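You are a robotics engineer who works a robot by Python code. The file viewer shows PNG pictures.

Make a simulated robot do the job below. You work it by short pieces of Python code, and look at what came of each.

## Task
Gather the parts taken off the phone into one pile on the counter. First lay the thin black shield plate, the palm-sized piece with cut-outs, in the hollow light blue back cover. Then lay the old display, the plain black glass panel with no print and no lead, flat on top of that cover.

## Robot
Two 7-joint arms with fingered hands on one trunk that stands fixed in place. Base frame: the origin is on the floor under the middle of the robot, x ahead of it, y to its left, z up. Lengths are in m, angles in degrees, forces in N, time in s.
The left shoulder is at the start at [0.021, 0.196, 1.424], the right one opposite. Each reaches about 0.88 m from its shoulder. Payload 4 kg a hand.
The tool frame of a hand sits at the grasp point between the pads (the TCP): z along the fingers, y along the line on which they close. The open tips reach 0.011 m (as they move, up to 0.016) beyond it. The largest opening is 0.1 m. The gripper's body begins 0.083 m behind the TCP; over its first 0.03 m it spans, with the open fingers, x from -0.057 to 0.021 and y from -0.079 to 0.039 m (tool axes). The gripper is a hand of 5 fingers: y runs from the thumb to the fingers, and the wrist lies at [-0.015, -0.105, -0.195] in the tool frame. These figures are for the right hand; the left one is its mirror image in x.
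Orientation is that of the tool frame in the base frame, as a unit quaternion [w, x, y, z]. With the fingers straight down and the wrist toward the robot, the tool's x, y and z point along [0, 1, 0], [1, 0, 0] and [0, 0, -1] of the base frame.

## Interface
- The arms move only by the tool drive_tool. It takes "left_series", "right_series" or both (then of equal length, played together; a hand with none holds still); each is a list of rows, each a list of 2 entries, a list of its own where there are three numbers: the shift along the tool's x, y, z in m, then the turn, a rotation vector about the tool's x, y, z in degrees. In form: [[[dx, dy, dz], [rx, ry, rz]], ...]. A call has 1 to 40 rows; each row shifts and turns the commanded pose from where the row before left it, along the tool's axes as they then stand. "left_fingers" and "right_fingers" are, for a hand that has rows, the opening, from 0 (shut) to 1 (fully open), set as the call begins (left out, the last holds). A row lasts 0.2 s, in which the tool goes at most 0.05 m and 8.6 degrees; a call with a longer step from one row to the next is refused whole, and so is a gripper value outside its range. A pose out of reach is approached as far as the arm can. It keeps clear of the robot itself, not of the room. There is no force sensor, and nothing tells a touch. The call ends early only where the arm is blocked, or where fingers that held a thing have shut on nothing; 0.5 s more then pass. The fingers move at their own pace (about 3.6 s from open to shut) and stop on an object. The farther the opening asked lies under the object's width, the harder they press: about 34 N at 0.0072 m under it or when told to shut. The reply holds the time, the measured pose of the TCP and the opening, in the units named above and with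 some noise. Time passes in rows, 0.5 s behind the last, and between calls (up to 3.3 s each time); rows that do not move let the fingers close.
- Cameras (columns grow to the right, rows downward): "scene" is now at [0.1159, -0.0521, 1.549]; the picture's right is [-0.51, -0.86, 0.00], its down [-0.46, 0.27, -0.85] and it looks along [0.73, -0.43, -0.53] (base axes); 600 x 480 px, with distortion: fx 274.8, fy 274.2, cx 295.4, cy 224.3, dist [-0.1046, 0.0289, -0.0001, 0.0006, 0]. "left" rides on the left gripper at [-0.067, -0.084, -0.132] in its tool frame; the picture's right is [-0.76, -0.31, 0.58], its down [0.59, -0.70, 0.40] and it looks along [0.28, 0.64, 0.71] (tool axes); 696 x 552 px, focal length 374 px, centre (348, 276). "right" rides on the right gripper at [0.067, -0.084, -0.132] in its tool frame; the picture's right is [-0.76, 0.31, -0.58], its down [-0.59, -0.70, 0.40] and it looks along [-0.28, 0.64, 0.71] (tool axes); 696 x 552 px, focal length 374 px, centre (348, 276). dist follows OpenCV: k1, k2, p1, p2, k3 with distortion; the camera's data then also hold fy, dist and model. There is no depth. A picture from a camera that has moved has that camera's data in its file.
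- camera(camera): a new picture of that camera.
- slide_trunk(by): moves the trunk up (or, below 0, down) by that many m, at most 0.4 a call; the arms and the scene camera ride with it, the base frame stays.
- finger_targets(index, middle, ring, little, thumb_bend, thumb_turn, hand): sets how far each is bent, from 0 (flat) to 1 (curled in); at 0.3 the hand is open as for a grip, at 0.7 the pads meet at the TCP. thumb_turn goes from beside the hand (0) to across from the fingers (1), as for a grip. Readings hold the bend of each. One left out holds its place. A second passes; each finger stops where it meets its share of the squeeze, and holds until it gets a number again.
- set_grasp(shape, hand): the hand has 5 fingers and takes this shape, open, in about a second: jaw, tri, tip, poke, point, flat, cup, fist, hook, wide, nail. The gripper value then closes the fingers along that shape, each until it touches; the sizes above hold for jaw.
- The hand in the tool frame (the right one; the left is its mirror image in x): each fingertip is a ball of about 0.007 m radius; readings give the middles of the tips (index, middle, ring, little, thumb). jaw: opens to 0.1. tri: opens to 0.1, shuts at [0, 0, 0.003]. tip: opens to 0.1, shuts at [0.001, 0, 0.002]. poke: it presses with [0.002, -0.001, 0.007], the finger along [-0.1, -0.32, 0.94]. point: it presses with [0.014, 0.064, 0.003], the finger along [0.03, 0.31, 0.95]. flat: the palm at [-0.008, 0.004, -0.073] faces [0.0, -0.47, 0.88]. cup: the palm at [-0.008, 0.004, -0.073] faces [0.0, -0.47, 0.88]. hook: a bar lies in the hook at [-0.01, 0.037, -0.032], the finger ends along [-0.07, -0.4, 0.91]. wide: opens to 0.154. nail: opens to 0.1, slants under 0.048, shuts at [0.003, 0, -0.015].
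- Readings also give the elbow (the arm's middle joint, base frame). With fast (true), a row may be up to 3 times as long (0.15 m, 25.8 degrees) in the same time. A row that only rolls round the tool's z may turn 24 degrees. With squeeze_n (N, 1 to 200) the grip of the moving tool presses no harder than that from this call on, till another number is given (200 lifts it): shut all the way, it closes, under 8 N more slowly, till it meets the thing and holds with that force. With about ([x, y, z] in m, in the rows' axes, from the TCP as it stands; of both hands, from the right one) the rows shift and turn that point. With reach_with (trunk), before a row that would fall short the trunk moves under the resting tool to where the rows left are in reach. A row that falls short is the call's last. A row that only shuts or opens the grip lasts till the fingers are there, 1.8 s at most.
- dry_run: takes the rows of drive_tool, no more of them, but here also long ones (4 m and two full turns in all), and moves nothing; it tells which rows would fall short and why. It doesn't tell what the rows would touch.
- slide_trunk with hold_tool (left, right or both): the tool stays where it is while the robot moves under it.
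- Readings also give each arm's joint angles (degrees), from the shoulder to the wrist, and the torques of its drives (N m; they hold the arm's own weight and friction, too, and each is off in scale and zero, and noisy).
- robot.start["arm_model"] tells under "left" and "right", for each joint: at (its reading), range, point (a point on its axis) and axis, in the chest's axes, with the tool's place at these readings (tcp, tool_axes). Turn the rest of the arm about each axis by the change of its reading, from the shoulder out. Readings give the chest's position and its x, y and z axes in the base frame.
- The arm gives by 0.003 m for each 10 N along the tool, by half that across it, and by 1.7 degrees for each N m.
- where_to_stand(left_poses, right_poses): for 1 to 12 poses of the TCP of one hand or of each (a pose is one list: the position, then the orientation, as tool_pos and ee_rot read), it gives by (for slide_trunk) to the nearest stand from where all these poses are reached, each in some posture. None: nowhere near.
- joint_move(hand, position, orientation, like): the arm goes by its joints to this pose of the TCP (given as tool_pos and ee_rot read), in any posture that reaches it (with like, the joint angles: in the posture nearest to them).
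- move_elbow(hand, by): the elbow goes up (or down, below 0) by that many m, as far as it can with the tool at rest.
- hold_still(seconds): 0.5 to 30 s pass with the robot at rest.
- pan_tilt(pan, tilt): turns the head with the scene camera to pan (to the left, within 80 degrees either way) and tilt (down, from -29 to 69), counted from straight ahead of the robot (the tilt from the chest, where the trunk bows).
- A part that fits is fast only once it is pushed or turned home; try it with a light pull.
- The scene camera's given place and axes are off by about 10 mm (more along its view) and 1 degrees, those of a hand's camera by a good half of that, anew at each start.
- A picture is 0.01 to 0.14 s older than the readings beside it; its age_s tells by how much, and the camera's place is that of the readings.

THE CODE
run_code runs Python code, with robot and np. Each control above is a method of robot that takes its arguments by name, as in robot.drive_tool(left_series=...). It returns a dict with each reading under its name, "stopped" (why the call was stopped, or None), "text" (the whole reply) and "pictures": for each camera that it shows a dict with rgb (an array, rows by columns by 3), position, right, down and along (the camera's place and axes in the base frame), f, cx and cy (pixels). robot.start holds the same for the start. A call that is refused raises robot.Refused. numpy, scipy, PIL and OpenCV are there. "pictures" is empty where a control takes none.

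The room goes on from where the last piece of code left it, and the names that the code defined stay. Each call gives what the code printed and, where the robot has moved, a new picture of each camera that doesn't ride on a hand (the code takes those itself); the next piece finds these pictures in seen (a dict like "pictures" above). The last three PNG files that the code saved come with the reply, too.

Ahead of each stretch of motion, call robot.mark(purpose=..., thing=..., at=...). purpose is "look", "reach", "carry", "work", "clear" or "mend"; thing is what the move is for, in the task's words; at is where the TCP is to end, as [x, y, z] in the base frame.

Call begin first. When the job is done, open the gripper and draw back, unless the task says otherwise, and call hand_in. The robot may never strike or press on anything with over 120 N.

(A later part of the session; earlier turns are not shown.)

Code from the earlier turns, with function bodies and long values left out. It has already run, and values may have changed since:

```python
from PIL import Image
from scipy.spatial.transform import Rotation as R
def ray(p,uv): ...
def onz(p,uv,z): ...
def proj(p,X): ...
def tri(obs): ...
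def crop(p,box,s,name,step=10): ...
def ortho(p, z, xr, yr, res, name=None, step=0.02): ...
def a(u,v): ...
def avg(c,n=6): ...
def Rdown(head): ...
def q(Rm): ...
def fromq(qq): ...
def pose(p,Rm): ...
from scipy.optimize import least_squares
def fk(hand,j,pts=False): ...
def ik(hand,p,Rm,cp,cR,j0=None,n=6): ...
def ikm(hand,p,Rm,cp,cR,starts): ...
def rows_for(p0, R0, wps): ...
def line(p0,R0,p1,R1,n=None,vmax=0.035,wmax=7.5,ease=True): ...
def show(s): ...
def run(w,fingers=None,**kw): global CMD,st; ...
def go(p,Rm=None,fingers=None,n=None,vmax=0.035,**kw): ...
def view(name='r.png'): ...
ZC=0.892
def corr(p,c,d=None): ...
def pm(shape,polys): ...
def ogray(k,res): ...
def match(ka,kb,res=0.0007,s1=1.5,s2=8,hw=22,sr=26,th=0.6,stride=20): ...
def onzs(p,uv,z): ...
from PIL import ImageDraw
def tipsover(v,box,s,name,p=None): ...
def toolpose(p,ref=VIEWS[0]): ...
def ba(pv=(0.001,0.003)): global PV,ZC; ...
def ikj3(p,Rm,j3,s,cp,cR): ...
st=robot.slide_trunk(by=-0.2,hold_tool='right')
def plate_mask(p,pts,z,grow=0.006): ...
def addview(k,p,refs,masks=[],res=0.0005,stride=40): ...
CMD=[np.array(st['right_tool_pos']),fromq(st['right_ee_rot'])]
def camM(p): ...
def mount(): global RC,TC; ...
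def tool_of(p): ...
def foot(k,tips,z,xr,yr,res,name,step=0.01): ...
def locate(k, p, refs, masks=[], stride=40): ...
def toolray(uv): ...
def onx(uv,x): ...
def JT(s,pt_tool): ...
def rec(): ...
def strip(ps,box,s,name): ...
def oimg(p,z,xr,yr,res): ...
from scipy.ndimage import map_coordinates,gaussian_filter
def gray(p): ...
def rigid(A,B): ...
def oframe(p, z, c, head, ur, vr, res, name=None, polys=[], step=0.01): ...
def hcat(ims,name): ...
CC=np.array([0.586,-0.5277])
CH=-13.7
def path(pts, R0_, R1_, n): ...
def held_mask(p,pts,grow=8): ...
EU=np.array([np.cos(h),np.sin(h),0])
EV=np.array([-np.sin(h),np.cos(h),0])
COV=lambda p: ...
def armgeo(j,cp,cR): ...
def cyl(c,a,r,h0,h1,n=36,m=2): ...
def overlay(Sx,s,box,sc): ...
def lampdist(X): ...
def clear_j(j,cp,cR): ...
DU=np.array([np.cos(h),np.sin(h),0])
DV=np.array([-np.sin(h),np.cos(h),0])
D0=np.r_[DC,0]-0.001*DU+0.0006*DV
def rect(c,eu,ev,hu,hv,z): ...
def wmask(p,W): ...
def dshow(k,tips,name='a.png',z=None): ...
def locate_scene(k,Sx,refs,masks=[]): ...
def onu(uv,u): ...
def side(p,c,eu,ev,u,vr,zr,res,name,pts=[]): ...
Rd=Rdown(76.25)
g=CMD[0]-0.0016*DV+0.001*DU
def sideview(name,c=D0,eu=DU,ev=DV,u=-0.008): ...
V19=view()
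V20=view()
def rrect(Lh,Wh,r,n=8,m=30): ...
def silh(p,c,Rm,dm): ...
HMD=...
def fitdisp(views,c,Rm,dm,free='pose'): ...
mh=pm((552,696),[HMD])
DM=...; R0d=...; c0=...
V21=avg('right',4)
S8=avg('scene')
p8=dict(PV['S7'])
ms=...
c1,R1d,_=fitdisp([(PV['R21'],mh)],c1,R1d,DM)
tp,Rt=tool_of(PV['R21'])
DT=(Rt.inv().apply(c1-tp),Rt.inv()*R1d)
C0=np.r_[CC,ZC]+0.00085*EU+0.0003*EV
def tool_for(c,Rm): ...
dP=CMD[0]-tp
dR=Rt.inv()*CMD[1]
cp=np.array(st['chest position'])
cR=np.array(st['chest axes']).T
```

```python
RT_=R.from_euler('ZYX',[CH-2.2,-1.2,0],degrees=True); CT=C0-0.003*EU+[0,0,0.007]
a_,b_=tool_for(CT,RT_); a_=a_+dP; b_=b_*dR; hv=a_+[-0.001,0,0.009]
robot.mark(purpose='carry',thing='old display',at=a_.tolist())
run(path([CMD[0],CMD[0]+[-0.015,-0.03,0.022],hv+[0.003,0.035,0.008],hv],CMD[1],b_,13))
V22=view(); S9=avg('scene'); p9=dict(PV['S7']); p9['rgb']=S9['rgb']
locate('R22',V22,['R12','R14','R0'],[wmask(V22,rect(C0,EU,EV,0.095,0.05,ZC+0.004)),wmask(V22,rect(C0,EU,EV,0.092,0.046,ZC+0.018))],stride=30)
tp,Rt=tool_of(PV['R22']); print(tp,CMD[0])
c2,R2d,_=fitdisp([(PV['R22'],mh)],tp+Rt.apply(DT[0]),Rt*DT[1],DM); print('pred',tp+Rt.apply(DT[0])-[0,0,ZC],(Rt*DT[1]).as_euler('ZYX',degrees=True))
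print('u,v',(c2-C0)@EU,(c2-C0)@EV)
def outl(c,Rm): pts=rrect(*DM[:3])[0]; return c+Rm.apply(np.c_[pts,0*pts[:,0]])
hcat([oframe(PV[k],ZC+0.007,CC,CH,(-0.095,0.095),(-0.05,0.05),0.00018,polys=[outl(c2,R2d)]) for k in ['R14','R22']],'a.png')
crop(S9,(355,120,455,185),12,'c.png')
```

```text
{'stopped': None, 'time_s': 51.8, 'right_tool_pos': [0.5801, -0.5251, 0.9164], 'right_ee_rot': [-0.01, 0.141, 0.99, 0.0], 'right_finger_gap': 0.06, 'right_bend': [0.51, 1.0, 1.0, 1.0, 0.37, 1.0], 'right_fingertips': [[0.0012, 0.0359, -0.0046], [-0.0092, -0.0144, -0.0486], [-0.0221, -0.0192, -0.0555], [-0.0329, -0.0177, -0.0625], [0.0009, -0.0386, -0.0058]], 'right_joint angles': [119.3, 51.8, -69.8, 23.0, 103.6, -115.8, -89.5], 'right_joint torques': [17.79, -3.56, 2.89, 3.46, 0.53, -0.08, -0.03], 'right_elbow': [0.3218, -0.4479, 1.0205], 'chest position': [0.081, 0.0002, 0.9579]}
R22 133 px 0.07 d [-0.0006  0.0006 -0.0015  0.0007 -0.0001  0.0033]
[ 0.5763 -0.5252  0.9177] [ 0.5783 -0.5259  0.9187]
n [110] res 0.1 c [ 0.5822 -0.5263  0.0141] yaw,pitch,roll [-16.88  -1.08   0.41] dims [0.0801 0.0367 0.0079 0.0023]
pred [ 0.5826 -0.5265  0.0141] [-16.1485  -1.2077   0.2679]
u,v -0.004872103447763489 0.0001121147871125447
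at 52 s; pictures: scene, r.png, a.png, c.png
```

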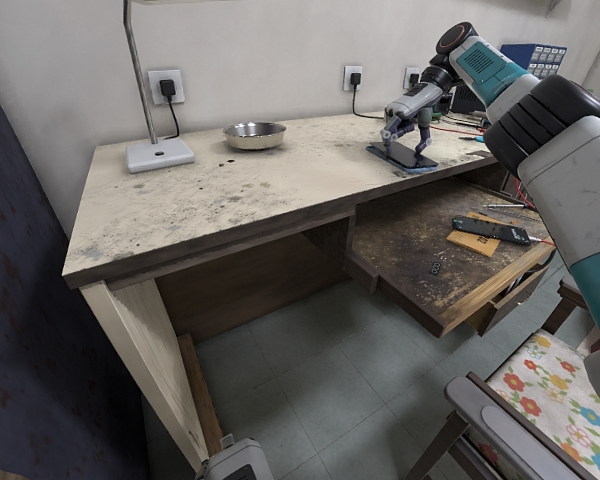

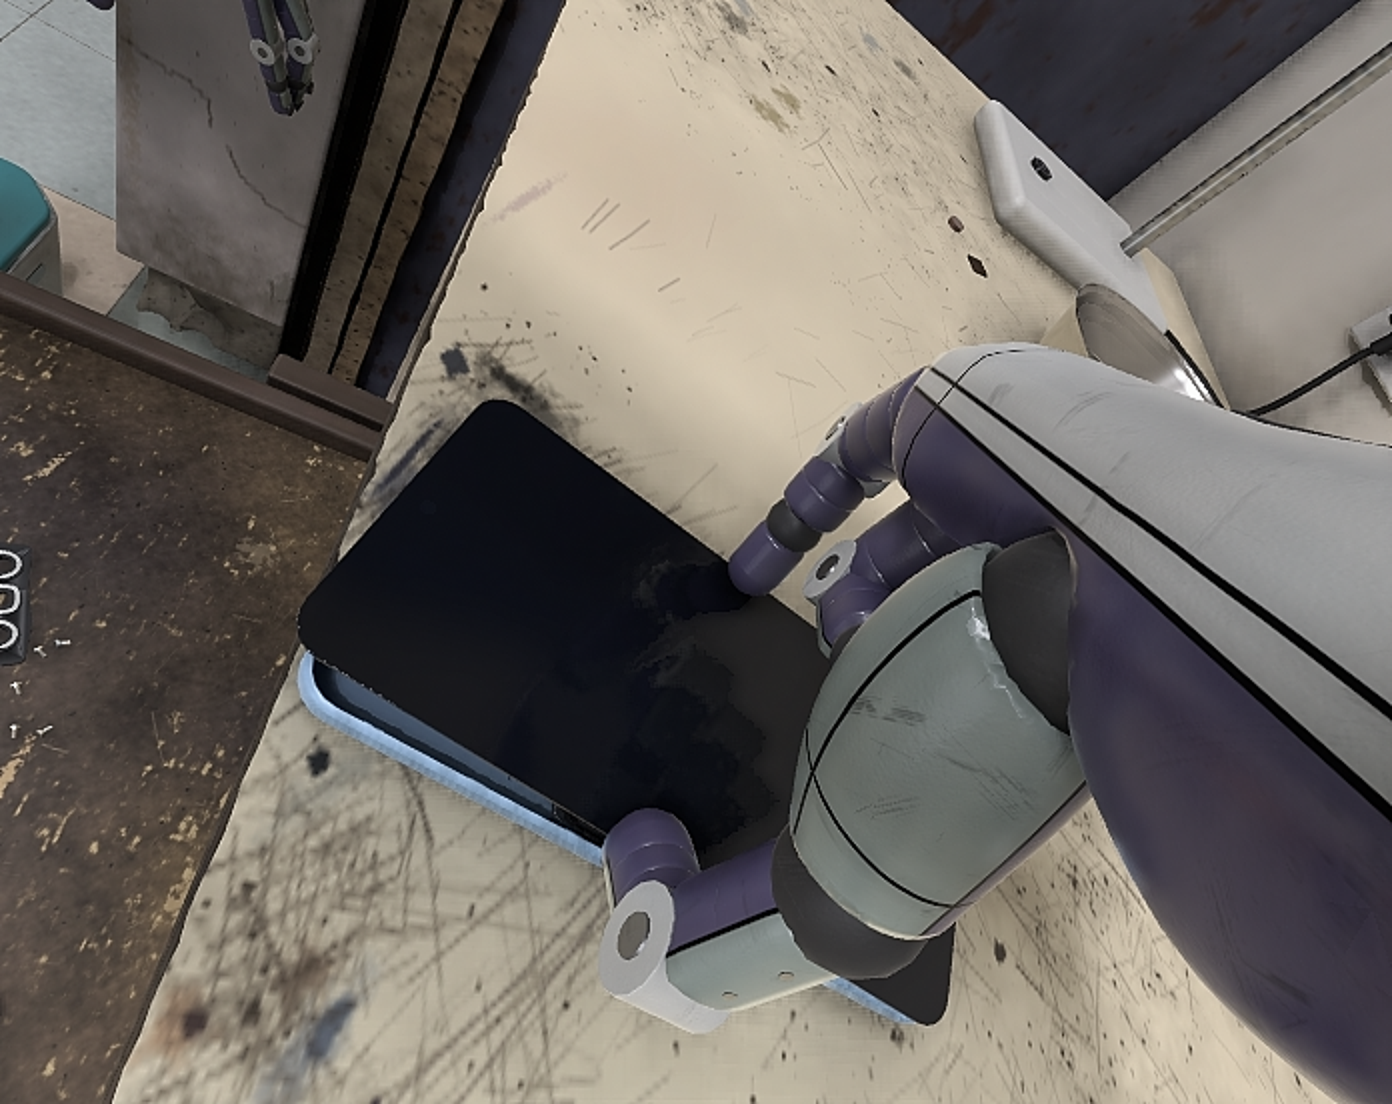

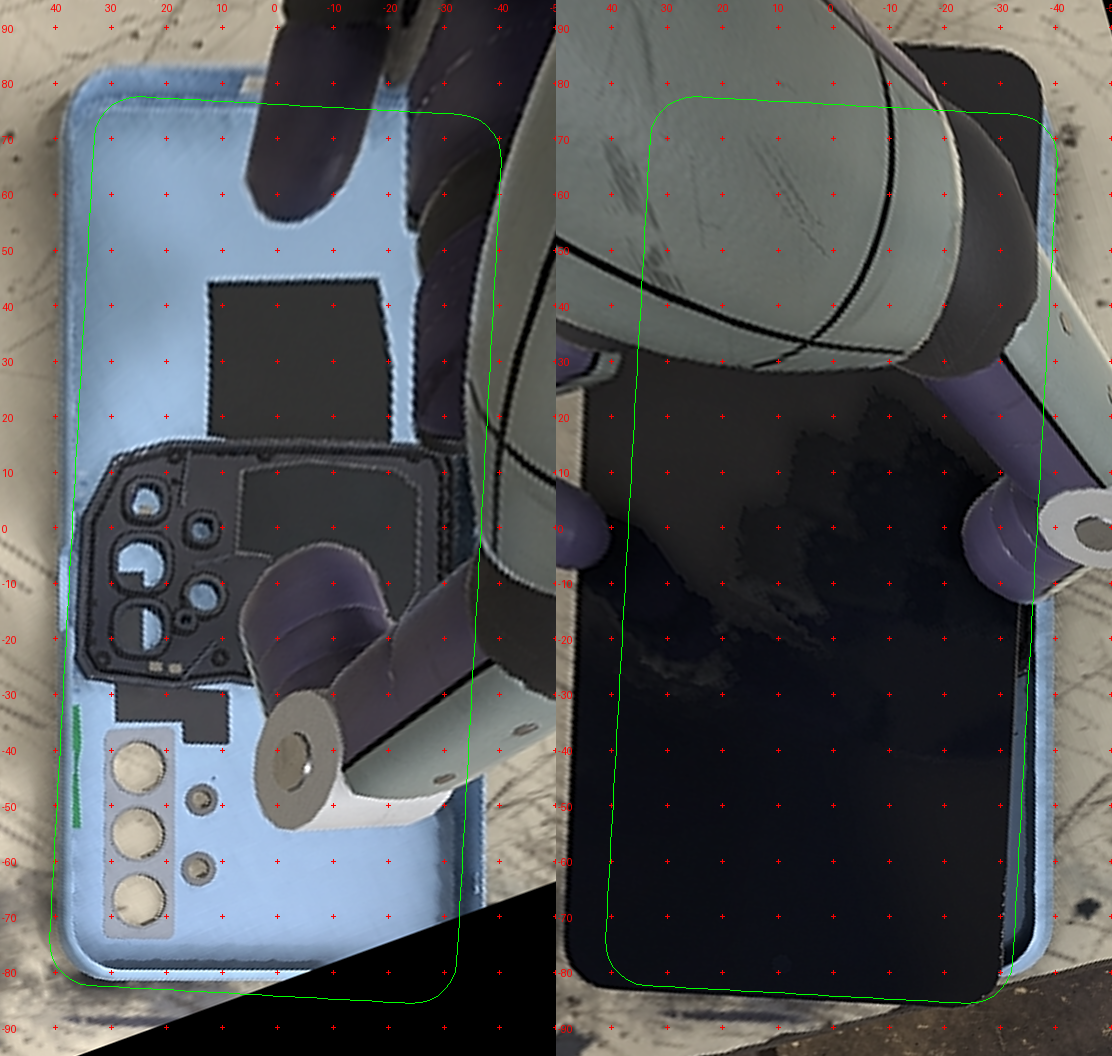

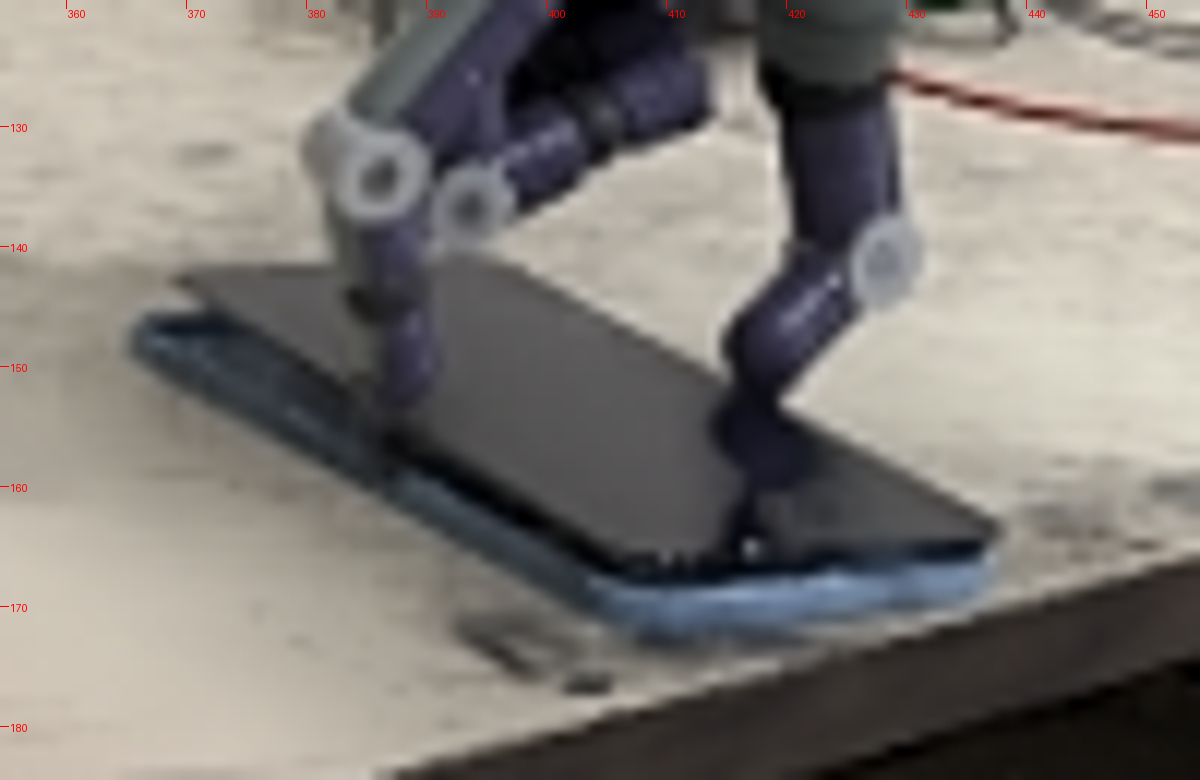

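```python
tgt=CMD[0]+0.001*EU+[0,0,-0.0075]; Rn=R.from_euler('z',0.9,degrees=True)*CMD[1]
w=line(CMD[0],CMD[1],tgt,Rn,n=4)
t_=robot.dry_run(right_series=rows_for(CMD[0],CMD[1],w))['text'].split('\n')[0]; print(t_)
if t_.startswith('every'):
    run(w)
    V23=view(); S9=avg('scene')
    locate('R23',V23,['R22','R14'],[wmask(V23,rect(C0,EU,EV,0.095,0.05,ZC+0.004)),wmask(V23,rect(C0,EU,EV,0.092,0.046,ZC+0.012))],stride=30)
    tp,Rt=tool_of(PV['R23']); print(tp,CMD[0])
    c2,R2d,_=fitdisp([(PV['R23'],mh)],tp+Rt.apply(DT[0]),R.from_euler('z',-0.7,degrees=True)*Rt*DT[1],DM); print('pred',tp+Rt.apply(DT[0])-[0,0,ZC],(Rt*DT[1]).as_euler('ZYX',degrees=True))
    print('u,v',(c2-C0)@EU,(c2-C0)@EV)
    hcat([oframe(PV[k],ZC+0.007,CC,CH,(-0.095,0.095),(-0.05,0.05),0.00018,polys=[outl(c2,R2d)]) for k in ['R14','R23']],'a.png')
    crop(S9,(355,120,455,185),12,'c.png')
```

```text
every row is in reach
{'stopped': None, 'time_s': 52.9, 'right_tool_pos': [0.58, -0.5271, 0.9095], 'right_ee_rot': [-0.01, 0.131, 0.991, -0.001], 'right_finger_gap': 0.06, 'right_bend': [0.51, 1.0, 1.0, 1.0, 0.37, 1.0], 'right_fingertips': [[0.0012, 0.0359, -0.0046], [-0.0092, -0.0144, -0.0486], [-0.0221, -0.0192, -0.0555], [-0.0329, -0.0177, -0.0625], [0.0009, -0.0386, -0.0058]], 'right_joint angles': [118.7, 51.1, -69.8, 21.6, 103.1, -116.0, -91.5], 'right_joint torques': [16.78, -4.02, 2.71, 3.32, 0.53, 0.06, -0.03], 'right_elbow': [0.3296, -0.4464, 1.0186], 'chest position': [0.081, 0.0001, 0.958]}
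R23 190 px 0.04 d [-0.0009 -0.0008 -0.0008 -0.0011  0.0014  0.0003]
[ 0.5774 -0.5254  0.911 ] [ 0.5792 -0.5262  0.9112]
n [105] res 0.42 c [ 0.583  -0.5284  0.0102] yaw,pitch,roll [-15.03  -0.08   0.38] dims [0.0801 0.0367 0.0079 0.0023]
pred [ 0.5838 -0.5266  0.0074] [-15.0556  -1.1754   0.1157]
u,v -0.0036234965058705346 -0.0016835428455465767
at 53 s; pictures: scene, r.png, a.png, c.png
```

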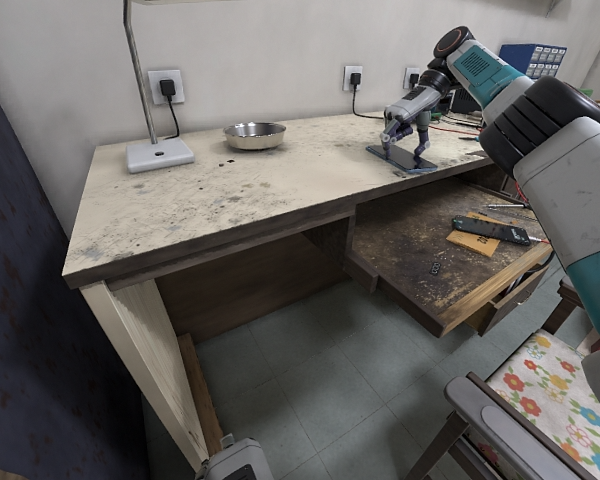

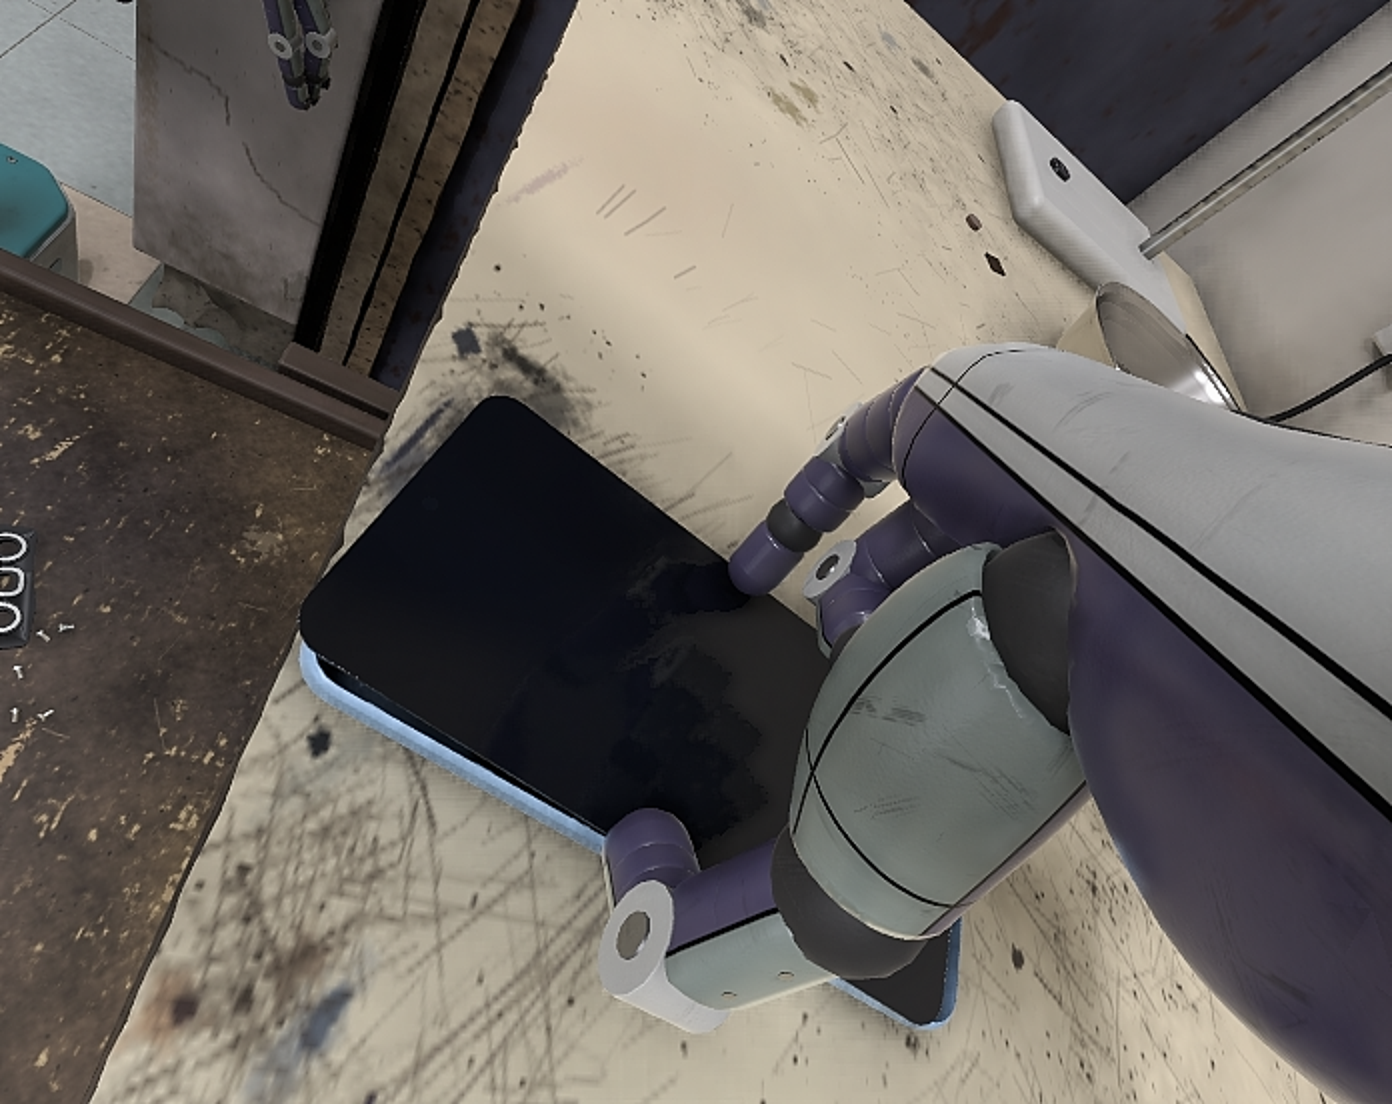

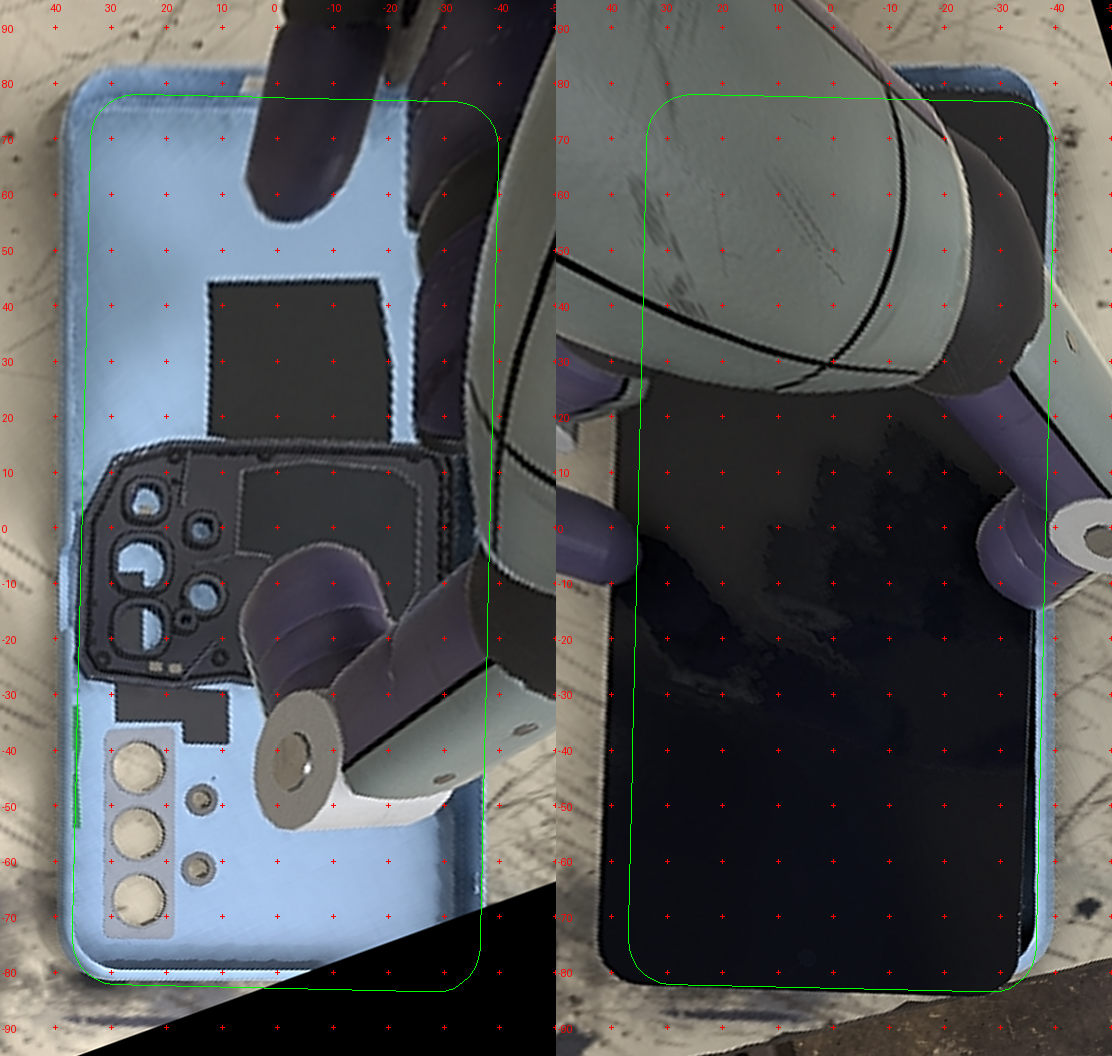

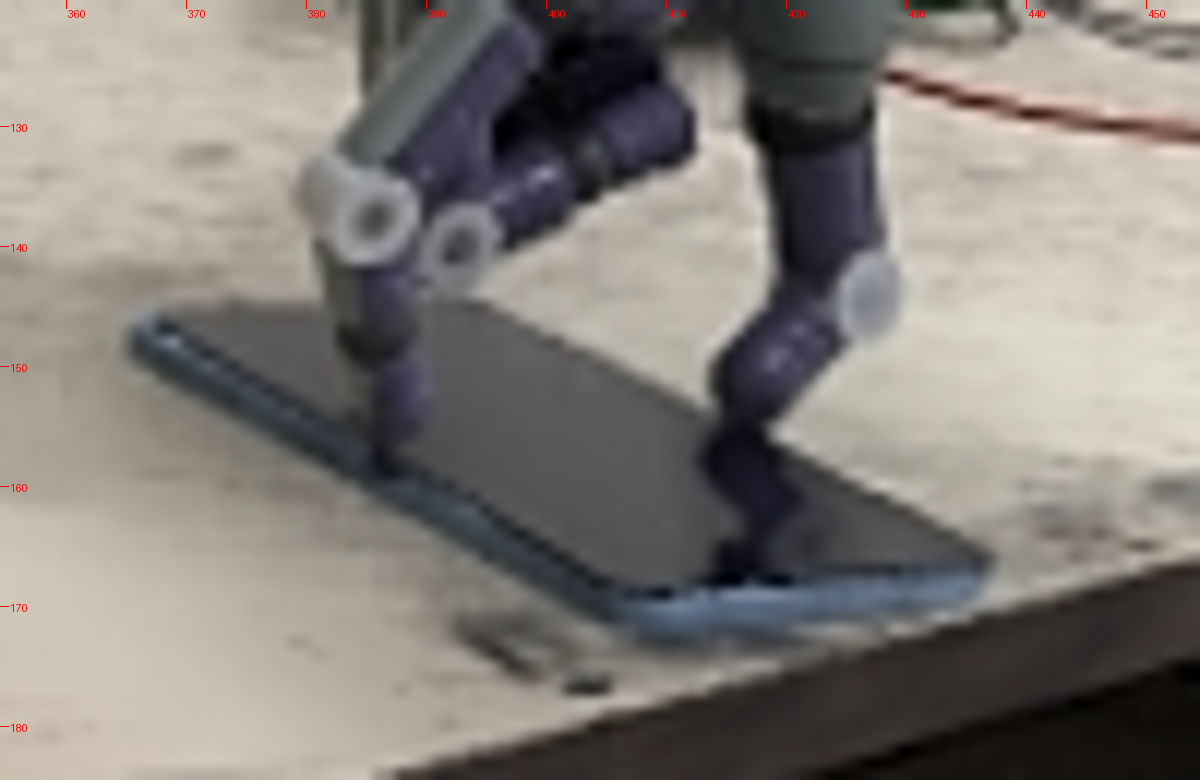

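```python
b0=CMD[0].copy(); Rb=CMD[1]; end=np.array([0.52,-0.515,0.99]); Re=Rdown(40)
w=[(b0+[0,0,0.0008],Rb),(b0+[0,0,0.003],Rb),(b0+[-0.001,0,0.009],Rb)]
w+=path([w[-1][0],w[-1][0]+[-0.012,0,0.025],end],Rb,Re,7)
t_=robot.dry_run(right_series=rows_for(CMD[0],CMD[1],w))['text'].split('\n')[0]; print(t_)
if t_.startswith('every'):
    robot.mark(purpose='clear',thing='old display',at=end.tolist())
    run(w,fingers=0.625)
    V24=view(); S10=avg('scene'); crop(S10,(355,120,455,185),12,'c.png')
```

```text
every row is in reach
{'stopped': None, 'time_s': 55.4, 'right_tool_pos': [0.5204, -0.5143, 0.9902], 'right_ee_rot': [0.002, 0.424, 0.906, 0.003], 'right_finger_gap': 0.0628, 'right_bend': [0.49, 0.91, 0.94, 0.96, 0.38, 1.0], 'right_fingertips': [[-0.0003, 0.0378, -0.0039], [-0.0086, -0.0121, -0.033], [-0.0232, -0.0168, -0.0415], [-0.0334, -0.0158, -0.0496], [-0.0008, -0.0394, -0.0044]], 'right_joint angles': [132.4, 76.8, -81.3, 69.7, 110.2, -97.1, -38.4], 'right_joint torques': [11.21, -7.77, 5.88, 1.03, 0.49, 0.41, -0.08], 'right_elbow': [0.1911, -0.5202, 1.0046], 'chest position': [0.081, 0.0001, 0.958]}
at 55 s; pictures: scene, r.png, c.png
```

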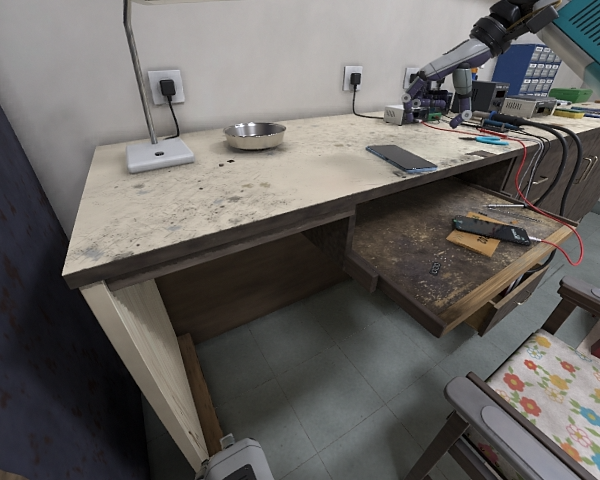

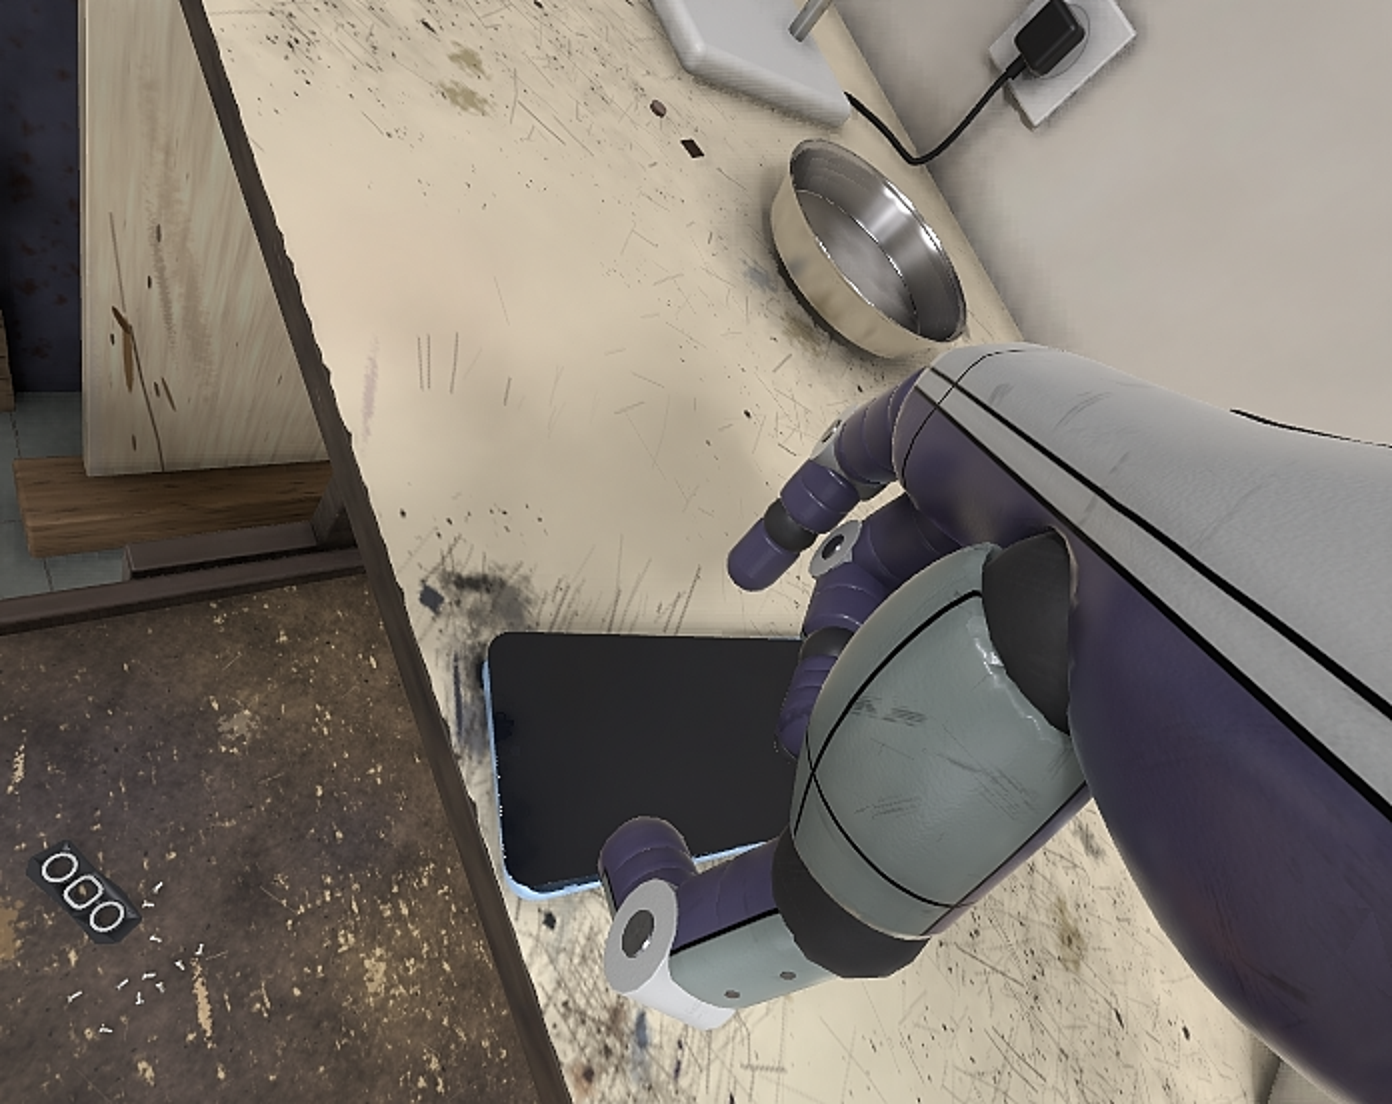

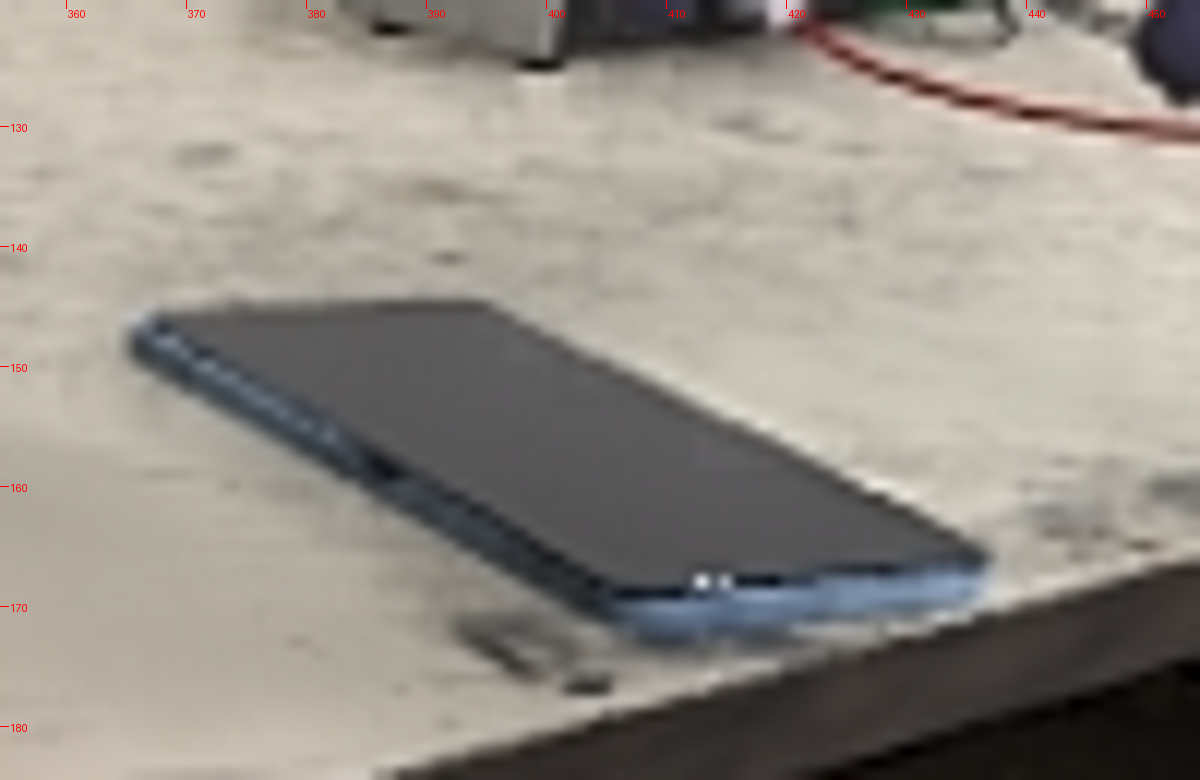

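```python
S11=avg('scene'); p11=dict(PV['S7']); p11['rgb']=S11['rgb']; V25=avg('right',3)
locate('R25',V25,['R22','R14','R0'],[wmask(V25,rect(C0,EU,EV,0.095,0.05,ZC+0.006))],stride=36)
cE=C0-0.0036*EU+0.0003*EV+[0,0,0.0072]; RE=R.from_euler('z',-15.8,degrees=True)
ims=[]
for p,box,sc in [(p11,(355,130,445,185),9),(PV['R25'],(230,300,420,465),4)]:
    crop(p,box,sc,'/tmp/t.bmp'); im=Image.open('/tmp/t.bmp').copy(); d=ImageDraw.Draw(im); d.line([tuple((u-box[:2]+.5)*sc) for u in silh(p,cE,RE,DM)[0]],fill=(0,255,0)); ims.append(im)
hcat(ims,'a.png')
hcat([ortho(p,ZC,(0.48,1.0),(-1.1,-0.0),0.0012,None,0.1) for p in [PV['S1'],p11]],'b.png')
hcat([ortho(p,0.755,(0.25,0.6),(-0.9,-0.35),0.0007,None,0.05) for p in [PV['S1'],p11]],'c.png')
```

```text
R25 208 px 0.07 d [-0.0007 -0.0003 -0.0015 -0.0001  0.0015  0.0006]
at 55 s; pictures: a.png, b.png, c.png
```

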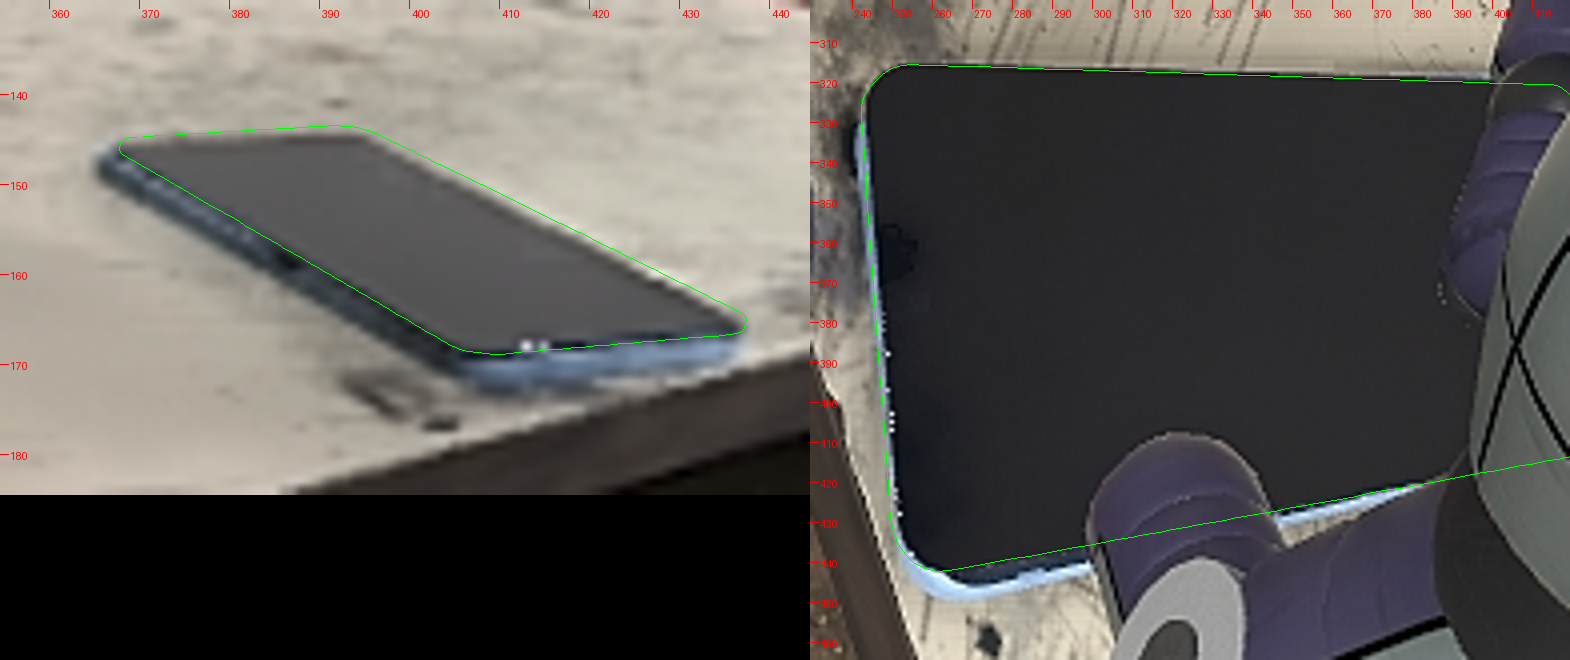

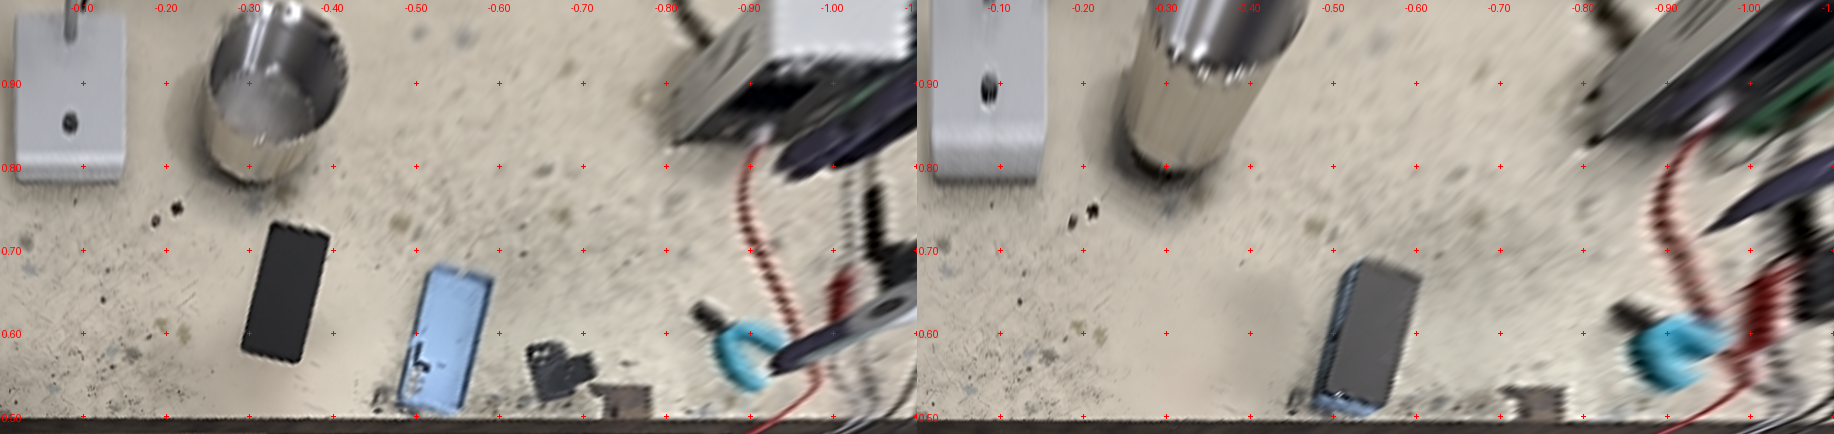

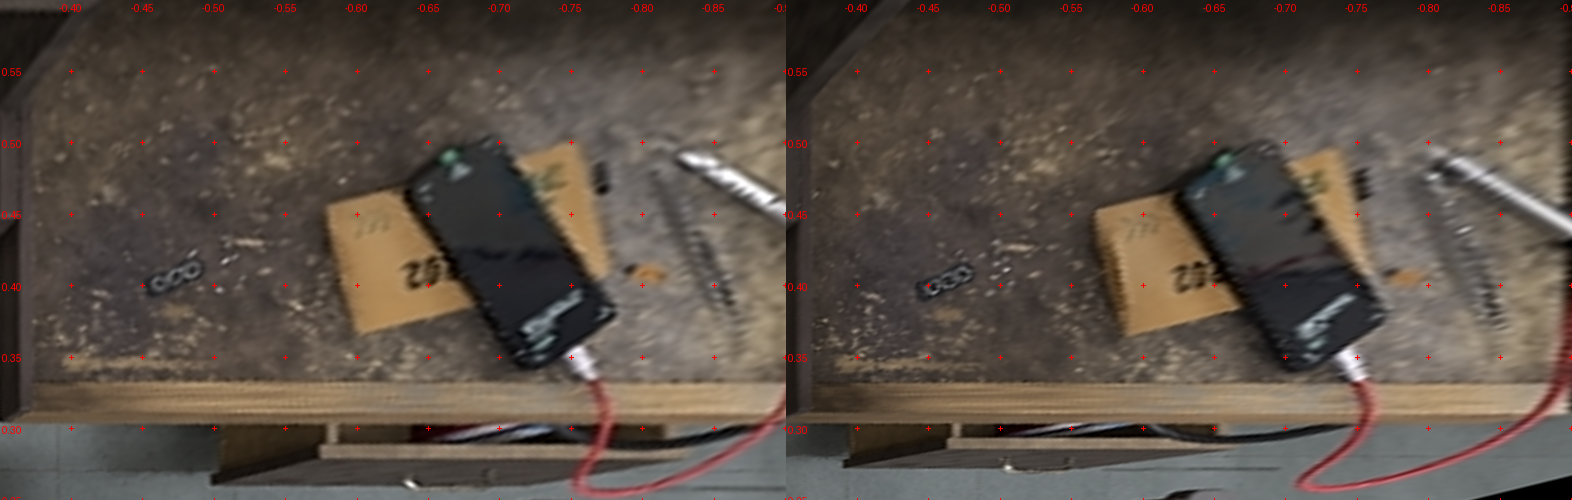

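Request:
hand_in()

```text
Handed in.
```

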